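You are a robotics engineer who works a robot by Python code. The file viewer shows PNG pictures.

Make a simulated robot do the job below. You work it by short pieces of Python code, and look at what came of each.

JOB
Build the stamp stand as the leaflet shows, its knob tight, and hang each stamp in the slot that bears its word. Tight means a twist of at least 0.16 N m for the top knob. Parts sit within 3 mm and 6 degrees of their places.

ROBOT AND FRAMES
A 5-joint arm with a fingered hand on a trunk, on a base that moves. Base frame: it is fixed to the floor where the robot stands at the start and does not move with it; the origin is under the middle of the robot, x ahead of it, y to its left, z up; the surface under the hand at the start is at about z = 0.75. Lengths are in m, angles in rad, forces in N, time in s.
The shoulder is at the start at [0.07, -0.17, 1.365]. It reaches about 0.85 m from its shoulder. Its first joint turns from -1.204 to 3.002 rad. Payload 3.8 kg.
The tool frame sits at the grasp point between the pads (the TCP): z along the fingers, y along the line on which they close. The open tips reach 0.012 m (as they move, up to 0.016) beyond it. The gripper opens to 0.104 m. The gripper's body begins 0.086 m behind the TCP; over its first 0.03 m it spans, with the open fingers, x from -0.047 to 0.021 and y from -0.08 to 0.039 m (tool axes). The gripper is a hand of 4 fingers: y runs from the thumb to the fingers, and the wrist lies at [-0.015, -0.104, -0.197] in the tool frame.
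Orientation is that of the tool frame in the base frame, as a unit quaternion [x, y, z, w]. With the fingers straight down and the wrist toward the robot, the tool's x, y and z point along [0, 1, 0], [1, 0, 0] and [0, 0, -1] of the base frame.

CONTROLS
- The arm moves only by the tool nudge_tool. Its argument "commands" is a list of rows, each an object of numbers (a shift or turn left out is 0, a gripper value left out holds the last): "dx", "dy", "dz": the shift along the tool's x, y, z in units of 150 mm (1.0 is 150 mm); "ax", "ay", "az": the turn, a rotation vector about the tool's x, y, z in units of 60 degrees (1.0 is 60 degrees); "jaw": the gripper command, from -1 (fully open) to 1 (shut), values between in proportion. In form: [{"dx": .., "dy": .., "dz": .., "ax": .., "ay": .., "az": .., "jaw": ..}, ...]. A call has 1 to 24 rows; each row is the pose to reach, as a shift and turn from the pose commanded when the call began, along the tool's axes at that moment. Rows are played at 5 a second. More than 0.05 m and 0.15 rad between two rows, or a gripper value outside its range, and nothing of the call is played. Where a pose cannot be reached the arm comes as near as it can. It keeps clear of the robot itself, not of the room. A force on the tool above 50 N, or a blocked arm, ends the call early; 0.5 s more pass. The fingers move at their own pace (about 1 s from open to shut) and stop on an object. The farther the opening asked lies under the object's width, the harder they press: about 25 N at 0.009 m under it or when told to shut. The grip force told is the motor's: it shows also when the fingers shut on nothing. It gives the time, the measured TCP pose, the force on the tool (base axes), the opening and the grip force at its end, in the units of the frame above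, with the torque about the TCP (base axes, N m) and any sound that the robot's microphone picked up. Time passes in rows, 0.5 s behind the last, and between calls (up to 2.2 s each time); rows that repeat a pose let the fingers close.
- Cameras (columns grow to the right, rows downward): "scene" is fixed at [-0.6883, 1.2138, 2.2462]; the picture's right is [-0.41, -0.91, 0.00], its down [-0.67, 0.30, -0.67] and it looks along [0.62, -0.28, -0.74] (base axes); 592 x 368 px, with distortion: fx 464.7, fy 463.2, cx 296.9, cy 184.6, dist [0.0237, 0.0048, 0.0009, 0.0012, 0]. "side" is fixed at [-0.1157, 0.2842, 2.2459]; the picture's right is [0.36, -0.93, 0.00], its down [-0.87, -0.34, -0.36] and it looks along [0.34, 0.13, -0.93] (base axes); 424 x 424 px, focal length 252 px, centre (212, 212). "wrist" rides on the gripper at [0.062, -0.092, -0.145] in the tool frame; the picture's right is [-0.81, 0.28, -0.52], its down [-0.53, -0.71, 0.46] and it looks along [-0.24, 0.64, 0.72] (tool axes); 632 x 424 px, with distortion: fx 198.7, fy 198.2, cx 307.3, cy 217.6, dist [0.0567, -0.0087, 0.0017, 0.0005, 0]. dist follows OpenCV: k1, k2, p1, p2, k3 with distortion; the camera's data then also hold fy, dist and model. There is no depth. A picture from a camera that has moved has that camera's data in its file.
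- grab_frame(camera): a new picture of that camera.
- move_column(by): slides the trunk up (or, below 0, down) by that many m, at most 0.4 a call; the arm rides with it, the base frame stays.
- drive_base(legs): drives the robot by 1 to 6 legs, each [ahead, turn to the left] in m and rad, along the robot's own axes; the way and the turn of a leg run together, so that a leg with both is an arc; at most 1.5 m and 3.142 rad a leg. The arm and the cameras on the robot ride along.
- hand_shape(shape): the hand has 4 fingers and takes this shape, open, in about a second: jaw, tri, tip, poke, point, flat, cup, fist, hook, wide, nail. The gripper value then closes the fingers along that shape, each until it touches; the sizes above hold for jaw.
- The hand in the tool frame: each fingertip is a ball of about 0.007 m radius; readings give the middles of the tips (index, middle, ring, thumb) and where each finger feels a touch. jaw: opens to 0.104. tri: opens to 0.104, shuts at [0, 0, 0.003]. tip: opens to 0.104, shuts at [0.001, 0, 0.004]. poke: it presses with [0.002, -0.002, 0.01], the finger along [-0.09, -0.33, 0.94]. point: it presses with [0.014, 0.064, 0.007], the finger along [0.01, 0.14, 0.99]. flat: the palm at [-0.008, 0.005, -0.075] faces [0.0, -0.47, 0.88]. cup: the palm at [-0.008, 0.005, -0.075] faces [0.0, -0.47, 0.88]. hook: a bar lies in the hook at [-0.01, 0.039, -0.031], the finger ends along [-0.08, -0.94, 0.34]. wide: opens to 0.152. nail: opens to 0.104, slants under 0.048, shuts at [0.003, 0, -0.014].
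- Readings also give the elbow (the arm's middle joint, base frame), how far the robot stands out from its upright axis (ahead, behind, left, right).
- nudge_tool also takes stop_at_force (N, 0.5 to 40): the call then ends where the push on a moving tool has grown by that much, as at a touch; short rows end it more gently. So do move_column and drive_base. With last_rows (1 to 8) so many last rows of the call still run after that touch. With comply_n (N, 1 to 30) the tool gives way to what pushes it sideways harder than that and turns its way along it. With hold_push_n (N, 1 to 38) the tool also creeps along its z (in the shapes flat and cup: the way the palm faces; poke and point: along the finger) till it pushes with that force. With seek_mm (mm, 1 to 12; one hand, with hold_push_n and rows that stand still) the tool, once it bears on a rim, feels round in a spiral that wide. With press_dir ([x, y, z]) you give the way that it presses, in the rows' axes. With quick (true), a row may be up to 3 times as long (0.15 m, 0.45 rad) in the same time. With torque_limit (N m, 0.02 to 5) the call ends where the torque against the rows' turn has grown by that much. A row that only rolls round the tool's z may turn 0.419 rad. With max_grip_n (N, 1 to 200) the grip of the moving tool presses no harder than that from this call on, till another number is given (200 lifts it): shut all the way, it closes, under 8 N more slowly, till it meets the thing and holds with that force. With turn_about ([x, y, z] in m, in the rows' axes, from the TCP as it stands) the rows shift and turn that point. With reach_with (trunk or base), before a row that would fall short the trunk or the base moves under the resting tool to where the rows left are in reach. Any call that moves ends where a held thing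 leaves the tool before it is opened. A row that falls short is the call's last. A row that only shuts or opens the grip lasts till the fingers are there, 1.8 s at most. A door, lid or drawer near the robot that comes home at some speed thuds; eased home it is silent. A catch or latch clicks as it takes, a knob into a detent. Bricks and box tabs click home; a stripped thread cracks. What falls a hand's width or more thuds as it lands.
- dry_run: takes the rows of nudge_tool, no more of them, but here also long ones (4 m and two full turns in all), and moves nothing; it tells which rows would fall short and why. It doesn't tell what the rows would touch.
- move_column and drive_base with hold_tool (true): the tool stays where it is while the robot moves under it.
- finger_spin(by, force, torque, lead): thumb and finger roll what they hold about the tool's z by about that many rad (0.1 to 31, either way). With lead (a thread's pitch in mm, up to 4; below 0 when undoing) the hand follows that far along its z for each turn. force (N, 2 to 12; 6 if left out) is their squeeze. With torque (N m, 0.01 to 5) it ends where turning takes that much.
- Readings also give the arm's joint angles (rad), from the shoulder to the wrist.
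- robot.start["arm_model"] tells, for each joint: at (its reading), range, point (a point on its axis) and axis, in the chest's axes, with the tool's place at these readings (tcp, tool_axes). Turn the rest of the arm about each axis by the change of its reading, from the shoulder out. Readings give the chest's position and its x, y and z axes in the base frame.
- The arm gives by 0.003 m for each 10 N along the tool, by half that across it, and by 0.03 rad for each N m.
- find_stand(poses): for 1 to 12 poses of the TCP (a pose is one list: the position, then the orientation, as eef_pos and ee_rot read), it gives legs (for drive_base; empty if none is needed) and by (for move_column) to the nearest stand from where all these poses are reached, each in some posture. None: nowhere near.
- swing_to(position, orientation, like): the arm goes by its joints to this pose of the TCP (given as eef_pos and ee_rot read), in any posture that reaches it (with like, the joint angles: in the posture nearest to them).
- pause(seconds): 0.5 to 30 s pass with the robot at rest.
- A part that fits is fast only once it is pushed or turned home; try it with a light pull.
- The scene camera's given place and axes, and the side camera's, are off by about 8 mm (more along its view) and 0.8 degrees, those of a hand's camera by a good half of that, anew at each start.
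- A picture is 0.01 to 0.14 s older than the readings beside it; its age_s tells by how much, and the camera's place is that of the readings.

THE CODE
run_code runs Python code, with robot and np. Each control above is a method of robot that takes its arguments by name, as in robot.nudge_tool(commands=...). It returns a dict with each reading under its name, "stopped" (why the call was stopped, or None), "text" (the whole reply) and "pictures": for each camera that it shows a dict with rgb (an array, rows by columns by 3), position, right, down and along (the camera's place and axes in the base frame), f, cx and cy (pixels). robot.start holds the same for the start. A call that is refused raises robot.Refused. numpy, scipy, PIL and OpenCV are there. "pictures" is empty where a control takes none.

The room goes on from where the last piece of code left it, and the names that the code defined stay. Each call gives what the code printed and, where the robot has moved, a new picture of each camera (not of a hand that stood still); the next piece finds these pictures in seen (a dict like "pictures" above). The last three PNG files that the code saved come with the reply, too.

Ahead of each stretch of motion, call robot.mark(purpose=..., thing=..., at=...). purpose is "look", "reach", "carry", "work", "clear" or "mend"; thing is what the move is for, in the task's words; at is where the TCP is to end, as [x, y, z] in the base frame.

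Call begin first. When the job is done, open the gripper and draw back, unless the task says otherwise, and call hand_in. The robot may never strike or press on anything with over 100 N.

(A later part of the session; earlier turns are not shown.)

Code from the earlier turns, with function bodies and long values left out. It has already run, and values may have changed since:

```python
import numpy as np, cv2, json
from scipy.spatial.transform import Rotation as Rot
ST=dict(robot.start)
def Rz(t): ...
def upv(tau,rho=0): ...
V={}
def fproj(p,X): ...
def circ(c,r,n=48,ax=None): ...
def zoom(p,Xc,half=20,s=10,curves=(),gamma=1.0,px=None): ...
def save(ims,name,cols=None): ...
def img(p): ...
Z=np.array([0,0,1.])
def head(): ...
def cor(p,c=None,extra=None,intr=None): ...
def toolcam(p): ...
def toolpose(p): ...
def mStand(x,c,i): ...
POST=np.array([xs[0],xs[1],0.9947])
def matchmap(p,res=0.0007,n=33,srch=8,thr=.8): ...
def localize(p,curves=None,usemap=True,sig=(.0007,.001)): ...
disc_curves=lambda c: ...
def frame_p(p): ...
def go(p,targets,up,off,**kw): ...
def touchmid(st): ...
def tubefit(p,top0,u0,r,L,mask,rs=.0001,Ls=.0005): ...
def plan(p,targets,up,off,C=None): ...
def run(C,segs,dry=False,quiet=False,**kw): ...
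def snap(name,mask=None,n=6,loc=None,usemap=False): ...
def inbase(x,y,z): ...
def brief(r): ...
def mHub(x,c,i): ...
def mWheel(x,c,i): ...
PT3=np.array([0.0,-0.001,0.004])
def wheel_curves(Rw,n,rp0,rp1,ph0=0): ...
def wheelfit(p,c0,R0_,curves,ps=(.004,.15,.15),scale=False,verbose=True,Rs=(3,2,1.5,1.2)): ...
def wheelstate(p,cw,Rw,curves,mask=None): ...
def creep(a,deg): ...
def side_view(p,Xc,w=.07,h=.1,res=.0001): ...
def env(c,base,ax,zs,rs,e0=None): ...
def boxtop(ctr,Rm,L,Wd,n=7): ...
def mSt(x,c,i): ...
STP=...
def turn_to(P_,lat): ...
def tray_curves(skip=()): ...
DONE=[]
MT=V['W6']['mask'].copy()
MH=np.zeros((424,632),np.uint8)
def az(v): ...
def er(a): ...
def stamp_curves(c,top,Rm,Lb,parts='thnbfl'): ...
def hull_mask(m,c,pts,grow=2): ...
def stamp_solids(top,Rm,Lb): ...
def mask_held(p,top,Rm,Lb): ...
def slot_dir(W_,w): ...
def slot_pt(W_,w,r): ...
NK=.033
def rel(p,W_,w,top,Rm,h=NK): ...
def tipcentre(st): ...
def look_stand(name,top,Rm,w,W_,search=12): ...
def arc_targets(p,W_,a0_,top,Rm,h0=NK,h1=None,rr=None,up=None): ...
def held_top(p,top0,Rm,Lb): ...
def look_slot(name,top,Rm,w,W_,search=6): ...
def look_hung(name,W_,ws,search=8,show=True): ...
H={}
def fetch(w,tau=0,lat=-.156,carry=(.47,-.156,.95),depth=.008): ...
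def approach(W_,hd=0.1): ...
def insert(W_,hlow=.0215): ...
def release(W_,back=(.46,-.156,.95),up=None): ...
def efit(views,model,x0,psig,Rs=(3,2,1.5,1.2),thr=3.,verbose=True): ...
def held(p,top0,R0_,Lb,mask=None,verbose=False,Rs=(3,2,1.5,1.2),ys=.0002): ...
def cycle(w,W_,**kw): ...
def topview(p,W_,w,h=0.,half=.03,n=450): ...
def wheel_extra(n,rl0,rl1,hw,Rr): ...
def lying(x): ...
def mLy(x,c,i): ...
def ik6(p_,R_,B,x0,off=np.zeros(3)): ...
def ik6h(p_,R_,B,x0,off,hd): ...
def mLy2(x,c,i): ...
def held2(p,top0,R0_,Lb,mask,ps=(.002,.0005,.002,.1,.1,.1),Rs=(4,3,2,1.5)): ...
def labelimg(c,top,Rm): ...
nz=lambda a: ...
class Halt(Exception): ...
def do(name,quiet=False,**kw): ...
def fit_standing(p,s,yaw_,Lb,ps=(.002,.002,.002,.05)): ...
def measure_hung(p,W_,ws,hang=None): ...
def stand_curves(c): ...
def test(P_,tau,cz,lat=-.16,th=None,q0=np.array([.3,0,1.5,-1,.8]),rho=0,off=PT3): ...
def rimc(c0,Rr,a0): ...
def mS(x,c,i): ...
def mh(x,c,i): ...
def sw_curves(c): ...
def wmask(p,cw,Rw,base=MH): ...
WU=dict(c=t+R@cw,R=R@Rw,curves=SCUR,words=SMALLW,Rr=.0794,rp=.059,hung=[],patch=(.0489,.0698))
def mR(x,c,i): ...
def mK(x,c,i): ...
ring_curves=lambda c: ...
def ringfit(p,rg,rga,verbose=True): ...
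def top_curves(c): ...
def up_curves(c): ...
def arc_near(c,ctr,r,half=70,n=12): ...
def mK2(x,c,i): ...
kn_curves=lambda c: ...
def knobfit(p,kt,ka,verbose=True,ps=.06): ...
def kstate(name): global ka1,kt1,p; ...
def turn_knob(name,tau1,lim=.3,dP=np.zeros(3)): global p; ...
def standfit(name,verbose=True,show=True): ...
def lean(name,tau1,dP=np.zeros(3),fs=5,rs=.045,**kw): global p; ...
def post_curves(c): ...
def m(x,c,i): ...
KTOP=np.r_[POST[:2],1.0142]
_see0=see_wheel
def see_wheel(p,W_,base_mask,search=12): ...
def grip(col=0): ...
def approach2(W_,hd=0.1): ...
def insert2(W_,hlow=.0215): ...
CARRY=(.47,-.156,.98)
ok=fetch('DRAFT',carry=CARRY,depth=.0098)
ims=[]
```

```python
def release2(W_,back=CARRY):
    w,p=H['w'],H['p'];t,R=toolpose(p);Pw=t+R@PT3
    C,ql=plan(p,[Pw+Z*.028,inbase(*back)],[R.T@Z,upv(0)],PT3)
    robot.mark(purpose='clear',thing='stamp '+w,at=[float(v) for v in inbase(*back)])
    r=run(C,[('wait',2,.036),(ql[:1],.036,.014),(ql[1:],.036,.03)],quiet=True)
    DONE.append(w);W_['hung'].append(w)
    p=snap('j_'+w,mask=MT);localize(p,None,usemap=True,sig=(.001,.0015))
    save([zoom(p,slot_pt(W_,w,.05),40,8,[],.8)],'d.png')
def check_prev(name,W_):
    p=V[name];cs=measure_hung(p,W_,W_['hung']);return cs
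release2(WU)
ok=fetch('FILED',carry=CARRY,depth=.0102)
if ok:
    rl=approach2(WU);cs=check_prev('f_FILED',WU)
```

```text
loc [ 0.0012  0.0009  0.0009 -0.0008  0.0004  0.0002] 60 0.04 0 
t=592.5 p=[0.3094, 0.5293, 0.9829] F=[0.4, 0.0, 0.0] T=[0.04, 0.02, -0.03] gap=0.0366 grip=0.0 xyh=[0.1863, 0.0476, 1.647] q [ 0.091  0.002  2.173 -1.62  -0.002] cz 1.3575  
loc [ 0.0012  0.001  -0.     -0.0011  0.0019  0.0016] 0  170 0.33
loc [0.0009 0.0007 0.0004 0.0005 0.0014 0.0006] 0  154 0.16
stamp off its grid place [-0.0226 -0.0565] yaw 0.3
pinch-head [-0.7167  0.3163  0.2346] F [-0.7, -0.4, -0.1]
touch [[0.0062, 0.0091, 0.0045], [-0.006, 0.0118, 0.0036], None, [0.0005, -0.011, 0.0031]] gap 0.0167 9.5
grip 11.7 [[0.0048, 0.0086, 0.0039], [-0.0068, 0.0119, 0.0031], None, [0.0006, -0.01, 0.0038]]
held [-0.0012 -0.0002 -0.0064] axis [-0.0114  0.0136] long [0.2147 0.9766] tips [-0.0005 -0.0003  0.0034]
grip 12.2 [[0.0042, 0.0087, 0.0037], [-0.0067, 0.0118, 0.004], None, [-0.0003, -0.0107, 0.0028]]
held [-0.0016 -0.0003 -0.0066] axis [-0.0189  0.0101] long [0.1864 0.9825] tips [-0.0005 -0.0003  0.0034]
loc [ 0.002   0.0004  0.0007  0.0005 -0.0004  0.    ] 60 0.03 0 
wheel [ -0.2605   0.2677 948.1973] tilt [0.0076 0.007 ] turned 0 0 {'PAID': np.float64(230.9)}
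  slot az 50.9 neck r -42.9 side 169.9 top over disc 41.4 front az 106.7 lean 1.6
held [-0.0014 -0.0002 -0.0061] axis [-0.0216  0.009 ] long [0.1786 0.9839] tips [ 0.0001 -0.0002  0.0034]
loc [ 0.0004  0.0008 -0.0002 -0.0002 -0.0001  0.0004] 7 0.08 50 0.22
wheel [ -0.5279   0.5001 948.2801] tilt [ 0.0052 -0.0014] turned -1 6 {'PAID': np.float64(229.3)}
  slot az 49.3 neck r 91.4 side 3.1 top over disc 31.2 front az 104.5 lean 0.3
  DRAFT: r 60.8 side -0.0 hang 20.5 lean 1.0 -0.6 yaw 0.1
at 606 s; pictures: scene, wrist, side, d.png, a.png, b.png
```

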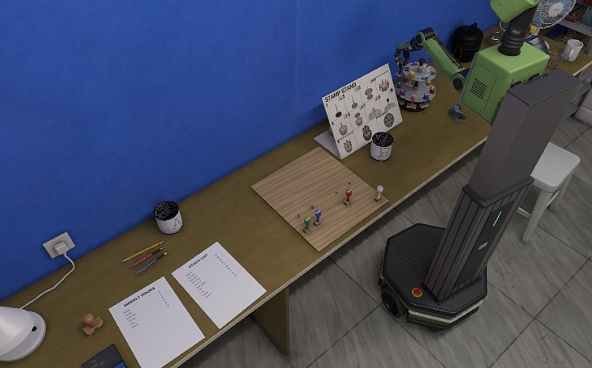

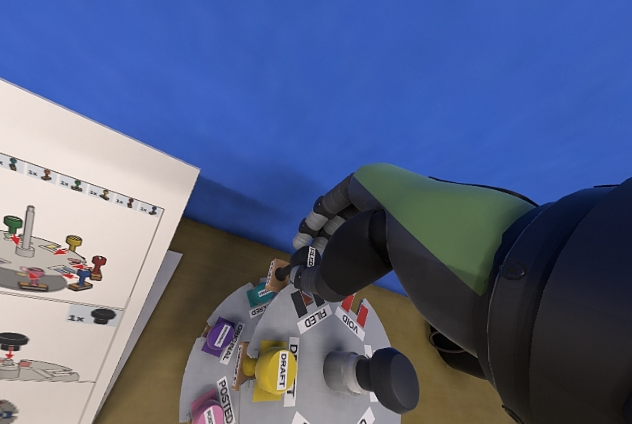

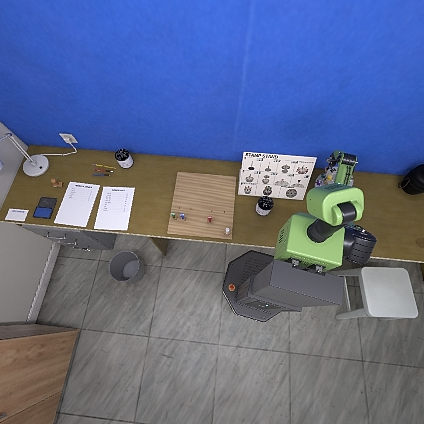

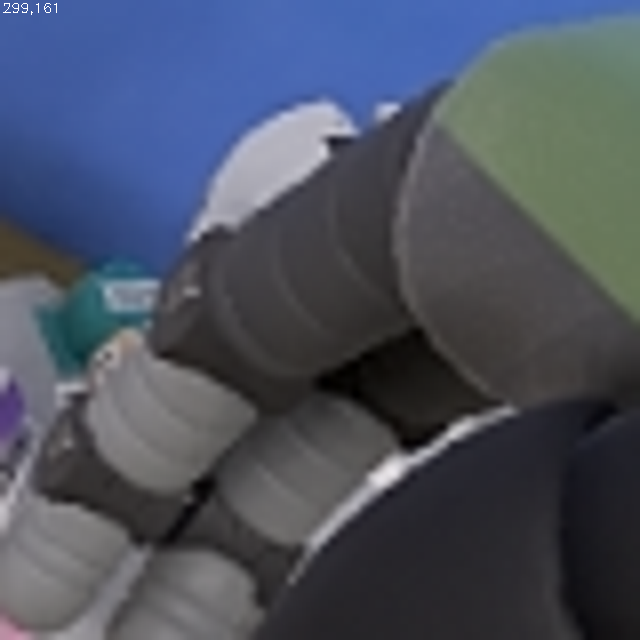

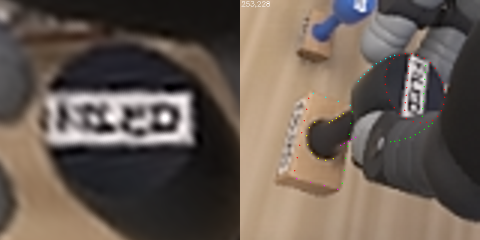

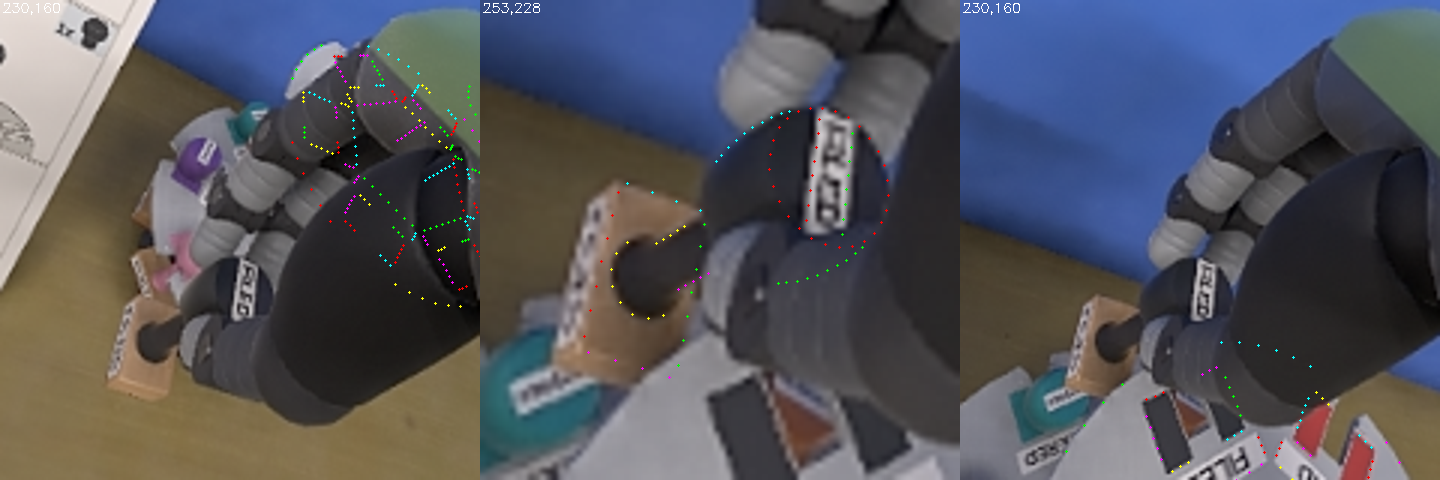

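```python
WU['rp']=.0585
rl=insert2(WU)
if rl is not None: cs=check_prev('h_FILED',WU)
```

```text
aend 102.8 F [0.2, 0.6, -0.2] 
  top shift [-0.1832  0.0304 -0.9462] yaw -1.6 tips [-0.     -0.0003  0.0032]
loc [-0.0008  0.0008 -0.001  -0.0006  0.      0.0009] 29 0.05 6 0.25
wheel [ -0.3623   0.2749 948.4547] tilt [-0.0013  0.0064] turned 1 22 {'PAID': np.float64(284.0)}
  slot az 104.0 neck r 58.7 side -1.7 top over disc 22.6 front az 102.7 lean 0.4
  DRAFT: r 60.2 side -0.5 hang 20.5 lean -0.6 0.8 yaw 2.0
at 611 s; pictures: scene, wrist, side, c.png
```

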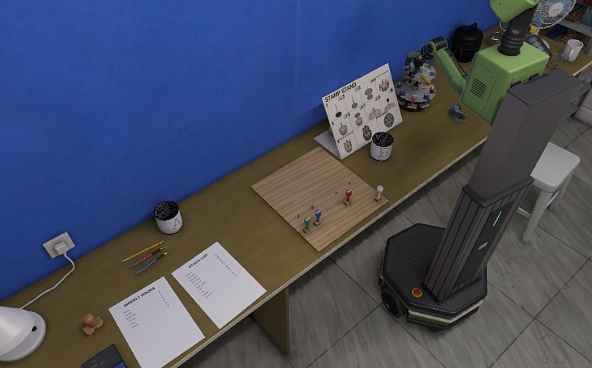

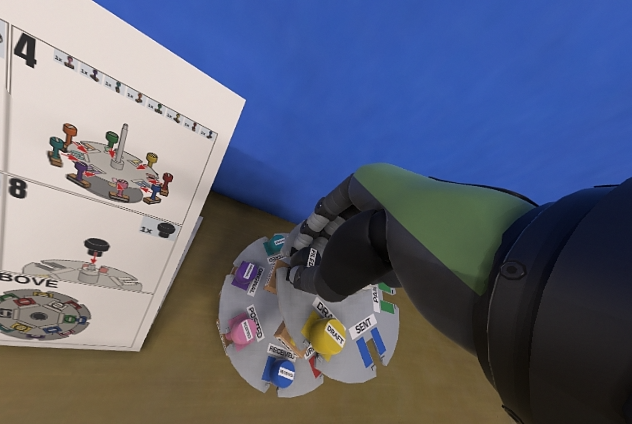

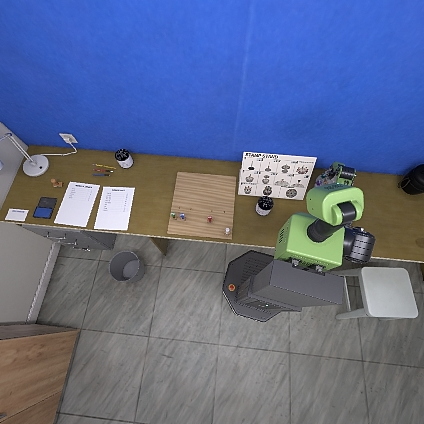

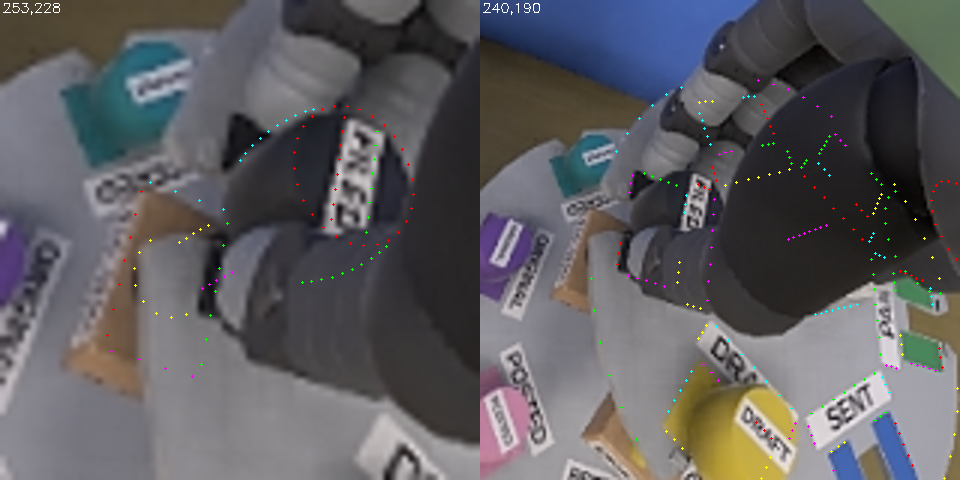

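```python
def held_slot(p,top0,Rm0,Lb,W_,verbose=True):
    tp=toolcam(p);m=MH.copy();t,R=toolpose(p);c=cor(tp)
    mb=np.zeros_like(m);hull_mask(mb,cor(p),[W_['c']+circ(np.zeros(3),.0794,60)@W_['R'].T],0)
    hd=np.zeros_like(m);hull_mask(hd,c,stamp_solids(top0,Rm0,Lb)[0],2);m|=mb&(1-hd)
    tp=dict(tp,mask=m);g0=top0-Rm0[:,2]*.009
    def geo(x):
        Rm=Rot.from_rotvec(x[3:6]).as_matrix()@Rm0;return g0+x[:3]+Rm[:,2]*.009,Rm
    def mm(x,c,i):
        top,Rm=geo(x);s=np.linspace(-.9,.9,9)[:,None]
        return stamp_curves(c,top,Rm,Lb,'thbl')+[top-Rm[:,2]*.070+Rm[:,1]*.0092+Rm[:,0]*Lb*s]
    x=efit([tp],mm,np.zeros(6),[.001,.0004,.001,.06,.06,.15],Rs=(4,3,2,1.5,1.2),verbose=verbose,thr=4);top,Rm=geo(x)
    return top,Rm,zoom(tp,top0,40,10,mm(x,c,0),.7,px=(293,268))
p=H['p'];top,Rm,im=held_slot(p,H['top'],H['Rm'],.0155,WU);print(top,Rm,H['Rm']);rel(p,WU,'FILED',top,Rm)
top2,Rm2,im2=held_slot(V['h_DRAFT'],np.array([-.0004,-.0001,-.0056]),Rot.from_rotvec([.02,.05,0]).as_matrix()@H['Rm'],.0155,dict(WU,R=Rz(np.radians(-54.5))@WU['R']));rel(V['h_DRAFT'],dict(WU,R=Rz(np.radians(-54.5))@WU['R']),'DRAFT',top2,Rm2)
save([im,im2],'a.png');print(ST['fingertips'],ST.get('touch'))
```

```text
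fit [-0.0004 -0.0004  0.001   0.018   0.004   0.1305] sd [0.0002 0.0003 0.0006 0.007  0.0032 0.0135] [(49, 0.31)]
[-0.002  -0.0005 -0.0061] [[ 0.0491  0.9984 -0.0277]
 [ 0.9985 -0.0484  0.0238]
 [ 0.0224 -0.0289 -0.9993]] [[ 0.1786  0.9837 -0.0216]
 [ 0.9839 -0.1784  0.009 ]
 [ 0.005  -0.0229 -0.9997]]
  slot az 104.0 neck r 58.4 side -1.0 top over disc 21.6 front az 95.2 lean 1.2
fit [ 0.0001  0.0001 -0.0005 -0.0393 -0.0205 -0.0361] sd [0.0002 0.0003 0.0005 0.0051 0.0029 0.0115] [(53, 0.2)]
  slot az 109.5 neck r 60.1 side -1.3 top over disc 22.7 front az 108.1 lean 0.4
[[0.009, 0.013, 0.0041], [-0.0095, 0.0146, 0.0039], [-0.0246, -0.0034, -0.0658], [0.0002, -0.0167, 0.0024]] [[0.0044, 0.0087, 0.0045], [-0.0079, 0.011, 0.004], None, [0.0001, -0.0113, 0.0032]]
at 611 s; pictures: a.png
```

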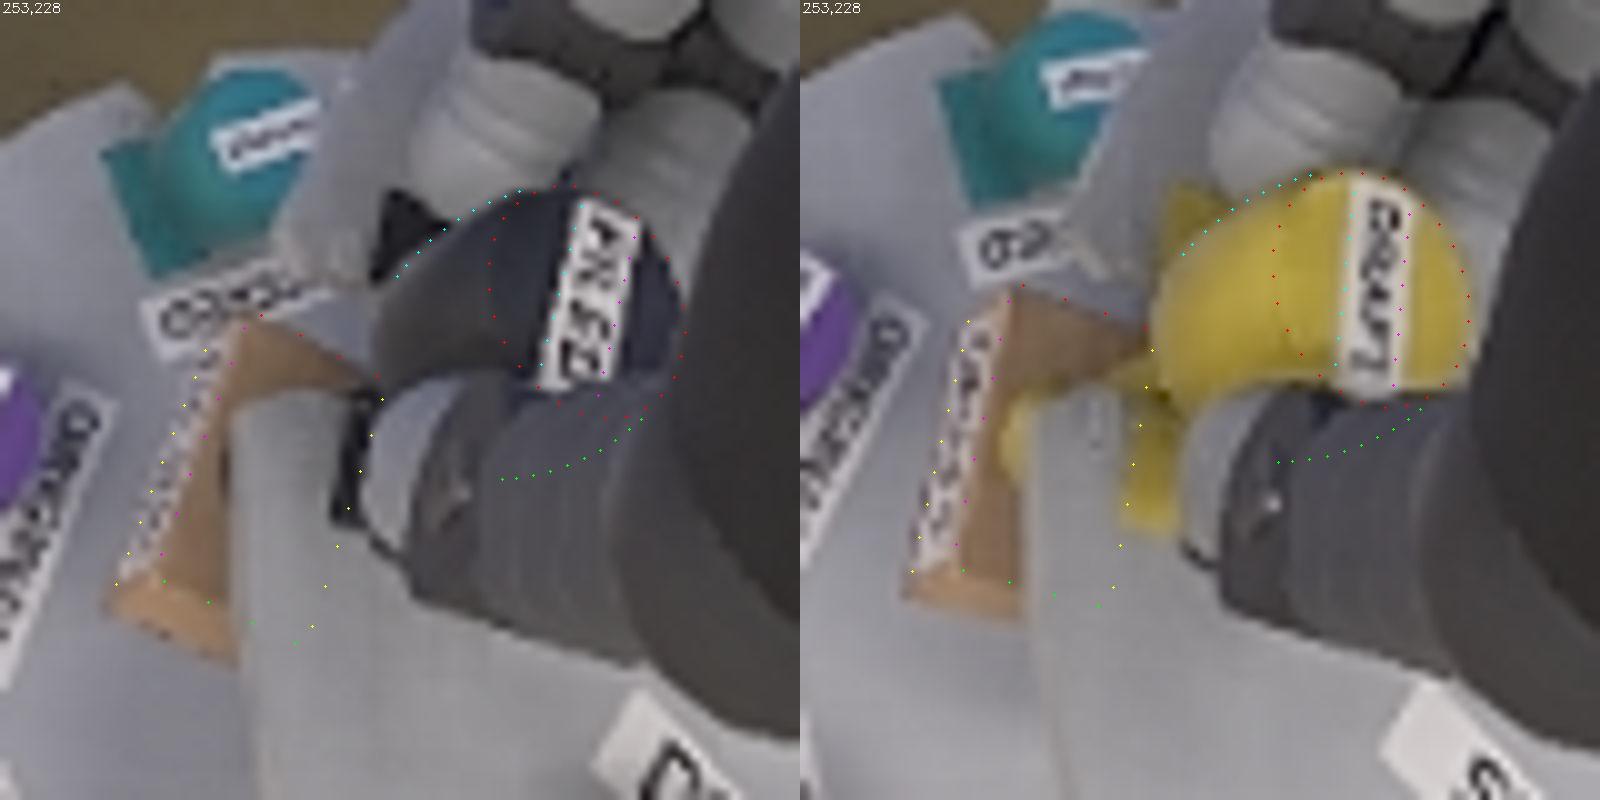

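```python
def look_slot(name,top,Rm,w,W_,search=6):
    p=snap(name,mask=MH);p['mask']=mask_held(p,top,Rm,STP[w][4])
    localize(p,post_curves,usemap=True,sig=(.001,.0015));cu=see_wheel(p,W_,p['mask'],search)
    top,Rm,im=held_slot(p,top,Rm,STP[w][4],W_,verbose=False);H['Rm']=Rm;rl=rel(p,W_,w,top,Rm)
    t,R=toolpose(p);H['dyaw']=(az(R@Rm[:,1])-az(slot_dir(W_,w))+180)%360-180
    return p,top,[cv2.resize(im,(480,480),interpolation=cv2.INTER_AREA),zoom(p,W_['c'],80,3,cu,.8,px=(330,300))],rl
def fix_yaw(W_,hlow=.0215,extra=0):
    w,p,top,Rm=H['w'],H['p'],H['top'],H['Rm'];rp=W_['rp']+.0007;a0_=az(slot_dir(W_,w))
    _,aend=arc_targets(p,W_,a0_,top,Rm);aend+=extra;sg=np.sign(aend-a0_)
    zt=lambda a:-(er(a)@W_['R'][:,2])*rp*Z
    T2=[W_['c']+er(a)*rp+zt(a)+Z*(hlow+.001-NK) for a in np.linspace(a0_,aend+sg*.8,3)[1:]]
    T3=[W_['c']+er(aend)*rp+zt(aend)+Z*(hlow-NK)]
    C,ql=plan(p,T2+T3,Rm[:,2],top-Rm[:,2]*NK)
    r=run(C,[(ql[:-1],None,.004),(ql[-1:],None,.004)],quiet=True,stop_at_force=3)
    print('aend',round(aend,1),'F',r['ft_force'],r['stopped'] or '')
    W_['R']=Rz(np.radians(aend-a0_))@W_['R']
    p,top,ims,rl=look_slot('i_'+w,top,Rm,w,W_);H.update(p=p,top=top,rl=rl);save(ims,'c.png');return rl
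H.update(top=top,Rm=Rm)
rl=fix_yaw(WU);print(H['dyaw'])
```

```text
aend 96.0 F [0.2, -0.2, -0.2] 
loc [ 0.0007  0.0009  0.0001  0.0003  0.0015 -0.0006] 25 0.05 13 0.24
wheel [ -0.4659   0.2768 948.7655] tilt [-0.0017  0.0002] turned 1 26 {'PAID': np.float64(277.1)}
  slot az 97.1 neck r 58.7 side -1.4 top over disc 21.0 front az 98.2 lean 0.6
1.1058022133646546
at 612 s; pictures: scene, wrist, side, c.png
```

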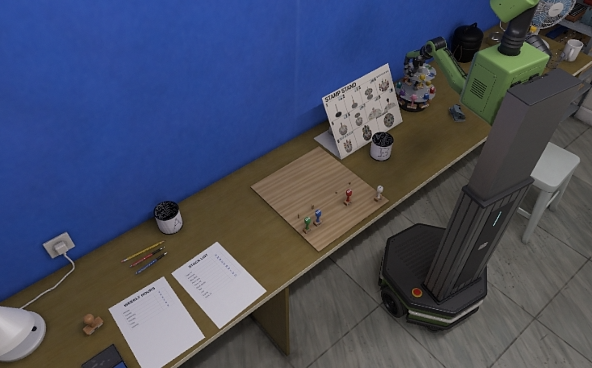

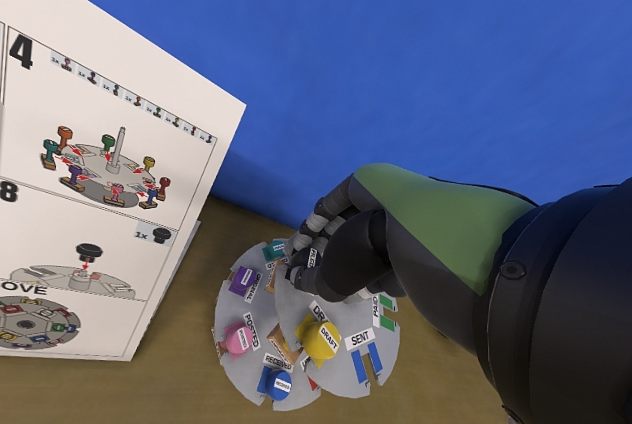

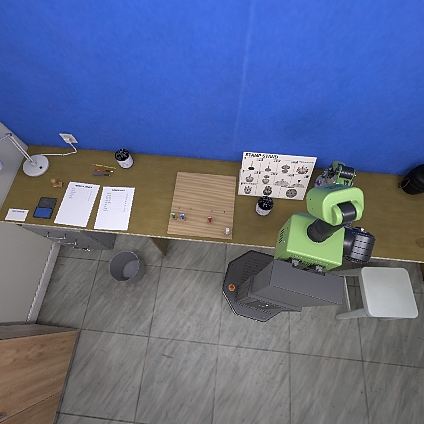

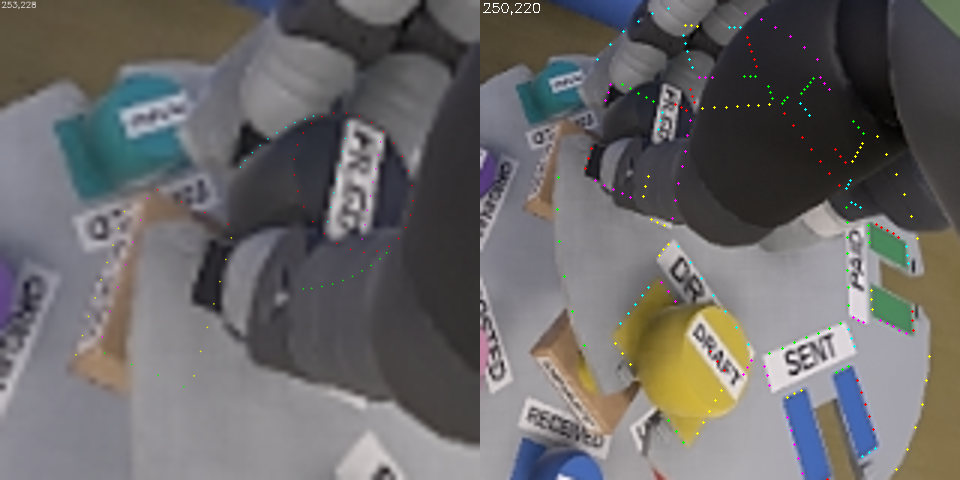

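```python
def approach2(W_,hd=0.1):
    w,top,Rm=H['w'],H['top'],H['Rm']
    r=do('drive_base',quiet=True,legs=[[0.0,float(hd-head())]]);print('grip',r['finger_force'],r.get('touch'))
    T=r.get('touch',[None]*4)
    if T[3] is None: raise Halt('no stamp')
    p=snap('e_'+w,mask=MH);top,Rm,im=held(p,top,Rm,STP[w][4]);p['mask']=mask_held(p,top,Rm,STP[w][4]);localize(p,None,usemap=True,sig=(.001,.0015))
    a_s=az(slot_dir(W_,w));W_['c']=np.r_[POST[:2]+[-.0004,.0003],.9484]
    way=[W_['c']+er(a)*.106+Z*.002 for a in np.linspace(105,a_s,4)[:-1]]
    way+=[slot_pt(W_,w,W_['Rr']+.023)+Z*.001,slot_pt(W_,w,W_['Rr']+.012)+Z*.001]
    C,ql=plan(p,way,Rm[:,2],top-Rm[:,2]*NK)
    r=run(C,[(ql,None,.022)],quiet=True)
    p,top,Rm,ims,rl=look_stand('f_'+w,top,Rm,w,W_,3);H.update(p=p,top=top,Rm=Rm,rl=rl)
    cs=measure_hung(p,W_,W_['hung'][-1:])
    cu=[W_['c']+cu@W_['R'].T for cu in W_['curves']]
    save([ims[0],zoom(p,W_['c'],80,3,cu+cs,.8,px=(320,345))],'b.png');return rl
def insert2(W_,hlow=.0215):
    w,p,top,Rm=H['w'],H['p'],H['top'],H['Rm'];rp=W_['rp']+.0007;a0_=az(slot_dir(W_,w));r0=.067
    T1=[slot_pt(W_,w,W_['Rr']+.003),slot_pt(W_,w,r0)]
    _,aend=arc_targets(p,W_,a0_,top,Rm);n=max(1,int(abs(a0_-aend)/8));sg=np.sign(aend-a0_)
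    zt=lambda a:-(er(a)@W_['R'][:,2])*rp*Z
    T2=[W_['c']+er(a)*(rp+(r0-rp)*(1-((i+1)/n)**2))+zt(a)+Z*(-.004*((i+1)/n)**3) for i,a in enumerate(np.linspace(a0_,aend+sg*.5,n+1)[1:])]
    T3=[W_['c']+er(aend)*(rp-.0003)+zt(aend)+Z*(hlow-NK)]
    C,ql=plan(p,T1+T2+T3,Rm[:,2],top-Rm[:,2]*NK)
    r=run(C,[(ql[:2],None,.007),(ql[2:-1],None,.008),(ql[-1:],None,.004)],quiet=True,stop_at_force=3)
    if r is None: return
    print('aend',round(aend,1),'F',r['ft_force'],r['stopped'] or '')
    if r['stopped']: return
    W_['R']=Rz(np.radians(aend-a0_))@W_['R']
    p,top,ims,rl=look_slot('h_'+w,top,Rm,w,W_);H.update(p=p,top=top,rl=rl);save(ims,'c.png');print('dyaw',H['dyaw']);measure_hung(p,W_,W_['hung'][-2:]);return rl
release2(WU)
ok=fetch('VOID',carry=CARRY,depth=.0102)
if ok: rl=approach2(WU)
```

```text
loc [ 0.0018  0.0004 -0.001   0.0007 -0.0001  0.0002] 60 0.03 0 
t=619.4 p=[0.3658, 0.5131, 0.9828] F=[0.6, -0.7, -0.3] T=[-0.03, 0.0, -0.02] gap=0.0353 grip=0.1 xyh=[0.1915, 0.0478, 1.532] q [ 0.089  0.002  2.171 -1.614  0.   ] cz 1.3575  
loc [ 0.0021  0.0013  0.0007 -0.0014  0.0024  0.0021] 0  154 0.29
loc [ 0.0008  0.0011 -0.0003 -0.      0.002   0.0027] 0  111 0.18
stamp off its grid place [-0.0091  0.0178] yaw 0.7
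pinch-head [-1.1087 -0.1684 -0.1779] F [-0.1, 0.0, 0.2]
touch [[0.0056, 0.0088, 0.0038], [-0.0075, 0.0096, 0.0039], None, [0.0, -0.0116, 0.0031]] gap 0.017 8.9
grip 12.6 [[0.0061, 0.0088, 0.0039], [-0.0058, 0.0102, 0.0037], None, [0.0004, -0.0119, 0.0029]]
held [-0.0005 -0.0005 -0.0062] axis [-0.0117  0.0011] long [0.3246 0.9458] tips [-0.0002 -0.0004  0.0036]
grip 12.1 [[0.006, 0.0086, 0.0043], [-0.0067, 0.0094, 0.0041], None, [0.0001, -0.0125, 0.003]]
held [-0.0009 -0.0004 -0.0064] axis [-0.014  0.005] long [0.3127 0.9498] tips [-0.0008 -0.0004  0.0034]
loc [ 0.0009  0.001  -0.0005 -0.0004 -0.0005  0.0003] 60 0.03 0 
held [-0.0005 -0.0003 -0.0068] axis [-0.0023  0.0103] long [0.3203 0.9473] tips [-0.0001 -0.0004  0.0037]
loc [ 0.0004  0.0006  0.0005 -0.001  -0.0004 -0.0004] 0  42 0.21
wheel [ -0.0329   0.4041 948.6909] tilt [-0.0214  0.0363] turned 1 7 {'PAID': np.float64(277.0)}
  slot az 37.0 neck r 91.4 side 0.7 top over disc 34.7 front az 109.8 lean 1.7
  FILED: r 58.9 side -0.5 hang 20.6 lean 0.2 -0.5 yaw 2.8
at 632 s; pictures: scene, wrist, side, d.png, a.png, b.png
```

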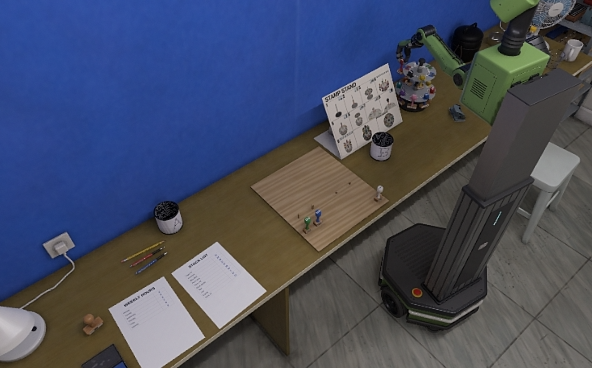

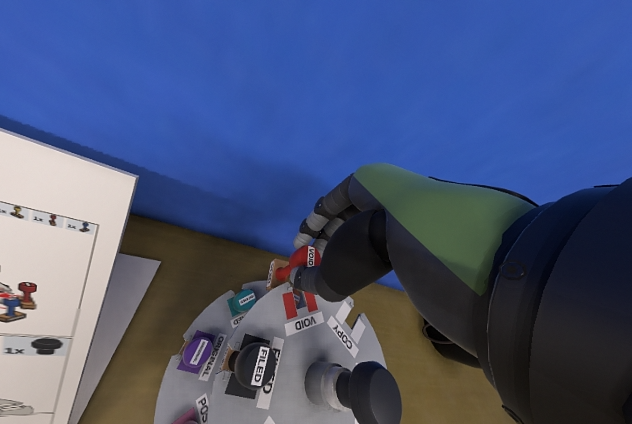

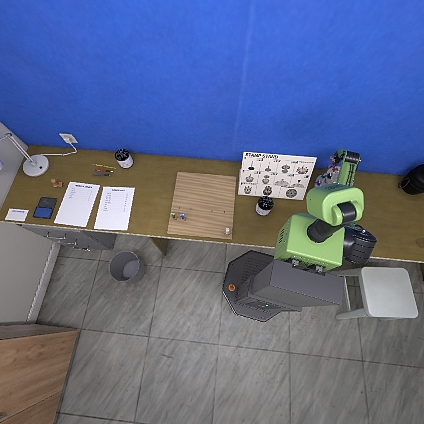

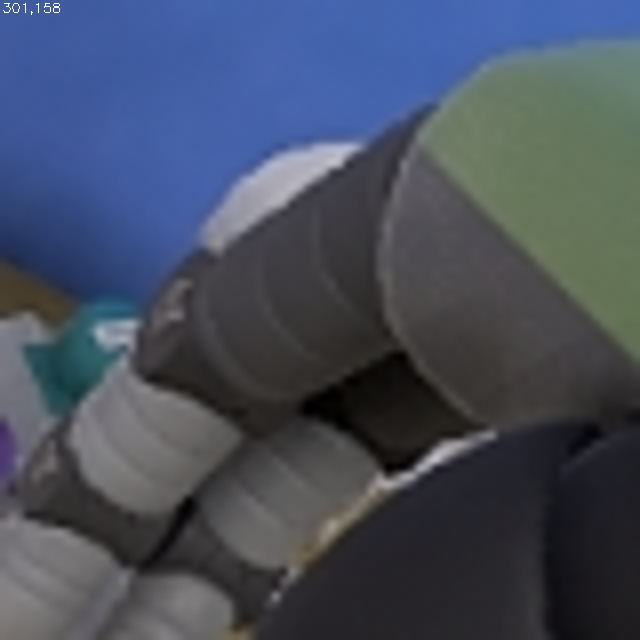

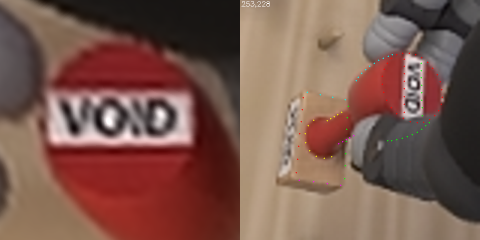

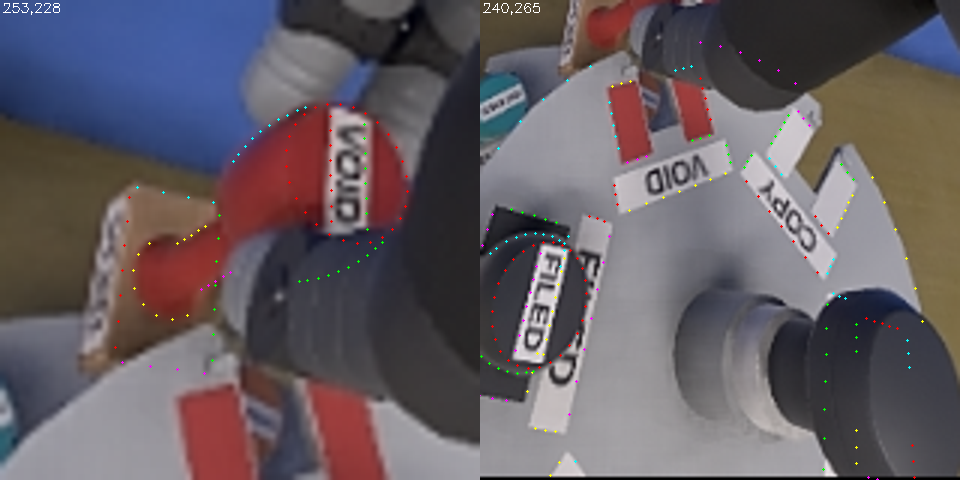

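```python
def insert2(W_,hlow=.0215,aend=None):
    w,p,top,Rm=H['w'],H['p'],H['top'],H['Rm'];rp=W_['rp']+.0007;a0_=az(slot_dir(W_,w));r0=.067
    T1=[slot_pt(W_,w,W_['Rr']+.003),slot_pt(W_,w,r0)]
    if aend is None: _,aend=arc_targets(p,W_,a0_,top,Rm)
    n=max(1,int(abs(a0_-aend)/8));sg=np.sign(aend-a0_)
    zt=lambda a:-((.3*er(a)+.7*er(a0_))@W_['R'][:,2])*rp*Z
    T2=[W_['c']+er(a)*(rp+(r0-rp)*(1-((i+1)/n)**2))+zt(a)+Z*(-.004*((i+1)/n)**3) for i,a in enumerate(np.linspace(a0_,aend+sg*.5,n+1)[1:])]
    T3=[W_['c']+er(aend)*(rp-.0003)+zt(aend)+Z*(hlow-NK)]
    C,ql=plan(p,T1+T2+T3,Rm[:,2],top-Rm[:,2]*NK)
    r=run(C,[(ql[:2],None,.007),(ql[2:-1],None,.008),(ql[-1:],None,.004)],quiet=True,stop_at_force=3)
    if r is None: return
    print('aend',round(aend,1),'F',r['ft_force'],r['stopped'] or '')
    if r['stopped']: return
    W_['R']=Rz(np.radians(aend-a0_))@W_['R']
    p,top,ims,rl=look_slot('h_'+w,top,Rm,w,W_);H.update(p=p,top=top,rl=rl);save(ims,'c.png');print('dyaw',H['dyaw']);measure_hung(p,W_,W_['hung'][-2:]);return rl
rl=insert2(WU)
```

```text
aend 109.0 F [0.4, -0.1, -0.5] 
loc [ 0.0006  0.001   0.0005 -0.0007  0.0004 -0.0003] 31 0.04 0 
wheel [ -0.138    0.709  948.5775] tilt [-0.0296 -0.0096] turned 1 8 {'PAID': np.float64(349.8)}
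  slot az 109.8 neck r 58.5 side 0.2 top over disc 20.7 front az 103.2 lean 1.9
dyaw -6.632831549967847
  DRAFT: r 61.3 side -0.5 hang 20.5 lean -0.3 -0.9 yaw 0.3
  FILED: r 59.2 side -0.5 hang 20.5 lean -0.3 -1.3 yaw 3.4
at 637 s; pictures: scene, wrist, side, c.png
```

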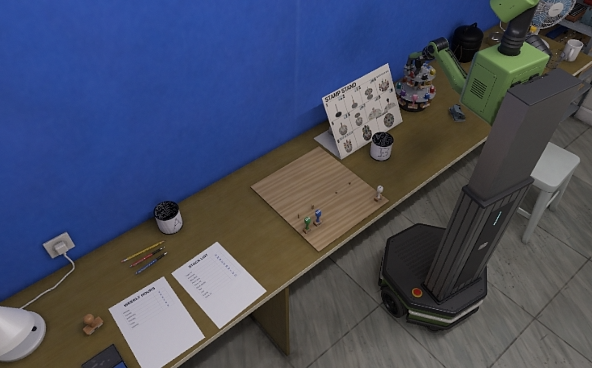

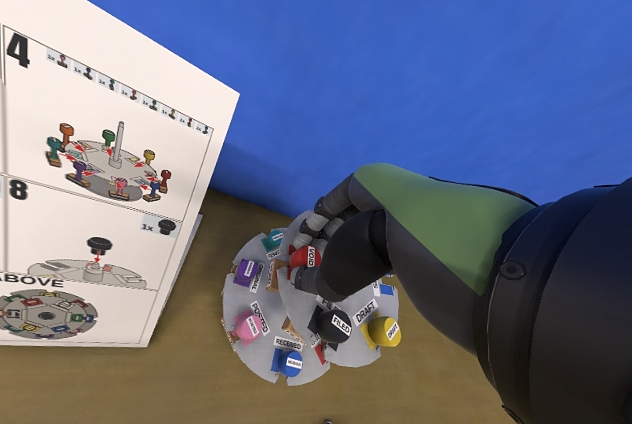

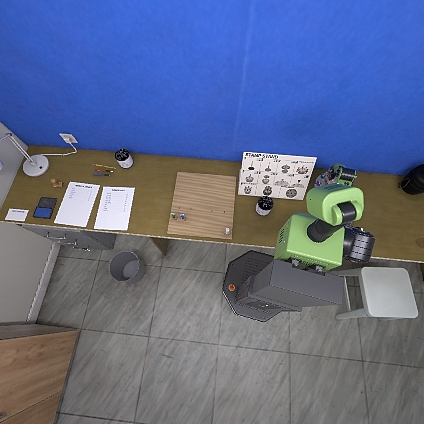

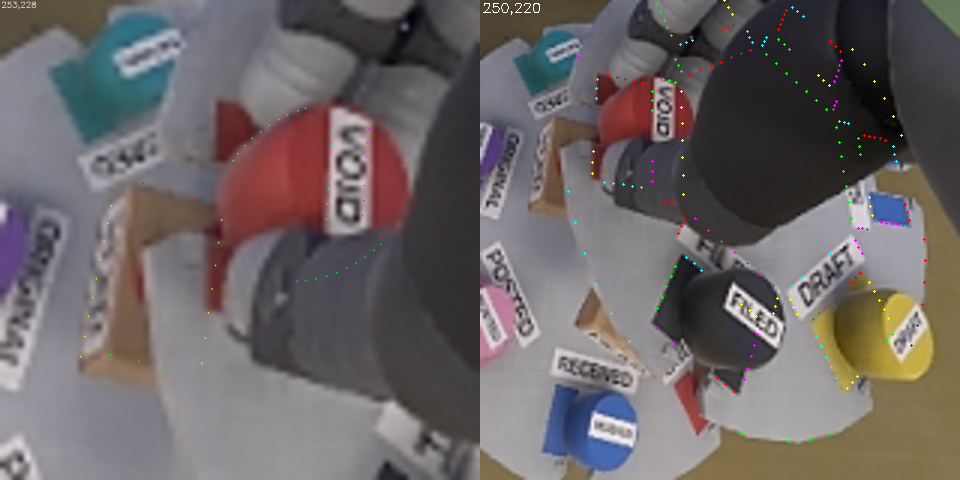

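```python
pf,ph=V['f_VOID'],V['h_VOID']
top_f,Rm_f,_=held(pf,H['top'],H['Rm'],.0155)
def diff_fit(pf,ph,top,Rm,Lb):
    "same edges in both pictures: label on the head, far end and front of the block"
    g0=top-Rm[:,2]*.009;s=np.linspace(-.8,.8,9)[:,None]
    def geo(x):
        R_=Rot.from_rotvec(x[3:6]).as_matrix()@Rm;return g0+x[:3]+R_[:,2]*.009,R_
    def mm(x,c,i):
        t_,R_=geo(x);e,f_,a=R_.T
        return [t_+e*.0085*s+f_*.003*sg for sg in(1,-1)]+[t_-a*.0594+f_*.0092+e*Lb*s,t_-a*.0594+e*Lb+f_*.0092*(.3+.7*s)]+stamp_curves(c,t_,R_,Lb,'th')
    out=[];ims=[]
    for p_ in(pf,ph):
        tp=dict(toolcam(p_),mask=MH);x=efit([tp],mm,np.zeros(6),[.001,.0004,.001,.03,.03,.15],Rs=(2,1.5,1.2,1),verbose=False,thr=4);out.append(x)
        ims.append(zoom(tp,top,40,9,mm(x,cor(tp),0),.7,px=(293,268)))
    print('yaw in hand before/after',np.degrees([-out[0][5],-out[1][5]]),out[0][:5],out[1][:5]);return np.degrees(out[0][5]-out[1][5]),ims
d,ims=diff_fit(pf,ph,top_f,Rm_f,.0155);t,R=toolpose(ph);print('change',d,'front',az(R@Rm_f[:,1])+d,'slot',az(slot_dir(WU,'VOID')))
save(ims,'a.png')
```

```text
held [-0.0004 -0.0003 -0.0067] axis [-0.001  0.012] long [0.2123 0.9771] tips [-0.0001 -0.0004  0.0037]
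yaw in hand before/after [0.0864 2.5943] [-0.0001  0.      0.0002 -0.0031  0.0065] [ 0.0001 -0.     -0.     -0.0044  0.0099]
change 2.5079183595703993 front 105.12040503310602 slot 109.83565020553186
at 637 s; pictures: a.png
```

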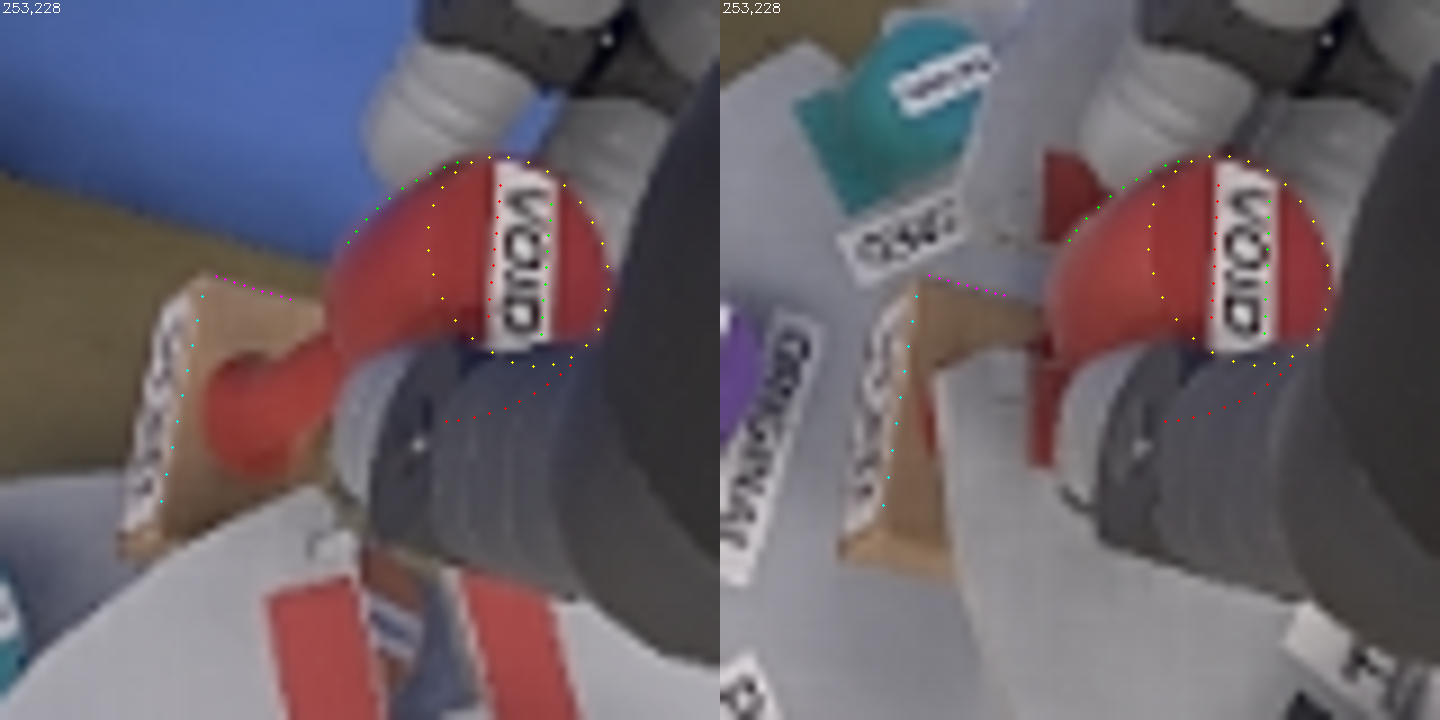

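```python
def label_yaw(p,top,Rm,show=False):
    "top, Rm in the frame of picture p; yaw from the two long edges of the label"
    c=cor(p);im=img(p).astype(np.float32);g=im.min(2);res=[]
    ss=np.linspace(-.0075,.0075,16);ts=np.linspace(-.006,.006,121);rows=[]
    from scipy.ndimage import map_coordinates
    for s_ in ss:
        uv=fproj(c,top+Rm[:,0]*s_+Rm[:,1]*ts[:,None]);v=map_coordinates(g,[uv[:,1],uv[:,0]],order=3);rows.append(v)
    rows=np.array(rows)
    for sg in(1,-1):
        e=[]
        for v in rows:
            v=v[::-1] if sg>0 else v;bg=np.median(v[:8]);k=np.argmax(v[:45]);hi=v[k];j=np.argmax(v>bg+.5*(hi-bg))
            e.append(sg*(.006-(j-1+(bg+.5*(hi-bg)-v[j-1])/(v[j]-v[j-1]+1e-6))*1e-4))
        e=np.array(e);k_,b_=np.polyfit(ss,e,1);res.append((np.degrees(np.arctan(k_)),b_*1000,np.std(e-k_*ss-b_)*1000))
    a=np.radians(np.mean([r_[0] for r_ in res]));f_=Rm[:,1]*np.cos(a)-Rm[:,0]*np.sin(a)
    return az(f_),np.round(res,2).tolist()
s=STP['VOID'];print('standing',label_yaw(V['b_VOID'],H['s'],Rz(s[3])),az(Rz(s[3])[:,1]))
for k in('c_VOID','d_VOID','e_VOID','f_VOID','h_VOID'):
    t,R=toolpose(V[k]);a,res=label_yaw(V[k],t+R@top_f,R@Rm_f);print(k,round(a,1),'rel hand',round(a-az(R[:,1]),1),res)
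```

```text
standing (np.float64(195.6967744046134), [[-0.39, 3.29, 0.07], [-0.82, -3.8, 0.17]]) 196.2992575413536
c_VOID 191.1 rel hand 103.4 [[0.69, 3.54, 0.11], [1.67, -3.44, 0.09]]
d_VOID 191.9 rel hand 104.1 [[1.15, 3.57, 0.07], [2.58, -3.37, 0.08]]
e_VOID 112.7 rel hand 106.2 [[4.15, 3.03, 0.05], [3.69, -4.05, 0.2]]
f_VOID 104.8 rel hand 103.6 [[2.08, 3.23, 0.09], [0.71, -3.73, 0.17]]
h_VOID 105.5 rel hand 105.1 [[3.59, 3.05, 0.05], [2.19, -3.96, 0.2]]
at 637 s; pictures: none, as the robot has not moved
```

```python
def set_yaw(p,top,Rm,names):
    "give Rm the in-hand yaw that the label shows in these pictures"
    ds=[]
    for k in names:
        t,R=toolpose(V[k]);a,res=label_yaw(V[k],t+R@top,R@Rm);d=(a-az(R@Rm[:,1])+180)%360-180
        if max(res[0][2],res[1][2])<.35 and abs(d)<15: ds.append(d)
    print('  label yaw corr',np.round(ds,1))
    return Rot.from_rotvec(Rm[:,2]*np.radians(np.mean(ds))).as_matrix()@Rm if ds else Rm
def look_slot(name,top,Rm,w,W_,search=6):
    p=snap(name,mask=MH);p['mask']=mask_held(p,top,Rm,STP[w][4])
    localize(p,post_curves,usemap=True,sig=(.001,.0015));cu=see_wheel(p,W_,p['mask'],search)
    top,im=held_top(p,top,Rm,STP[w][4]);Rm2=set_yaw(p,top,Rm,[name]);rl=rel(p,W_,w,top,Rm2);H['Rm2']=Rm2
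    t,R=toolpose(p);H['dyaw']=(az(R@Rm2[:,1])-az(slot_dir(W_,w))+180)%360-180
    return p,top,[im,zoom(p,W_['c'],80,3,cu,.8,px=(330,300))],rl
H['top']=top_f;H['Rm']=set_yaw(ph,top_f,Rm_f,['d_VOID','e_VOID','f_VOID','h_VOID'])
rl=fix_yaw(WU);print(H['dyaw'])
```

```text
label yaw corr [1.9 3.9 1.4 2.9]
aend 105.2 F [-0.8, 0.8, -0.7] 
loc [-0.      0.0011  0.0006 -0.0005 -0.      0.0019] 31 0.04 3 0.13
wheel [ -0.1867   0.6391 948.7779] tilt [-0.0302 -0.0085] turned 0 9 {'PAID': np.float64(345.6)}
  top shift [-0.0261  0.0104 -0.1373] yaw 0.4 tips [-0.0001 -0.0004  0.0037]
  label yaw corr [0.6]
  slot az 105.6 neck r 59.6 side -1.7 top over disc 21.3 front az 105.7 lean 1.6
0.14038938299498227
at 638 s; pictures: scene, wrist, side, c.png
```

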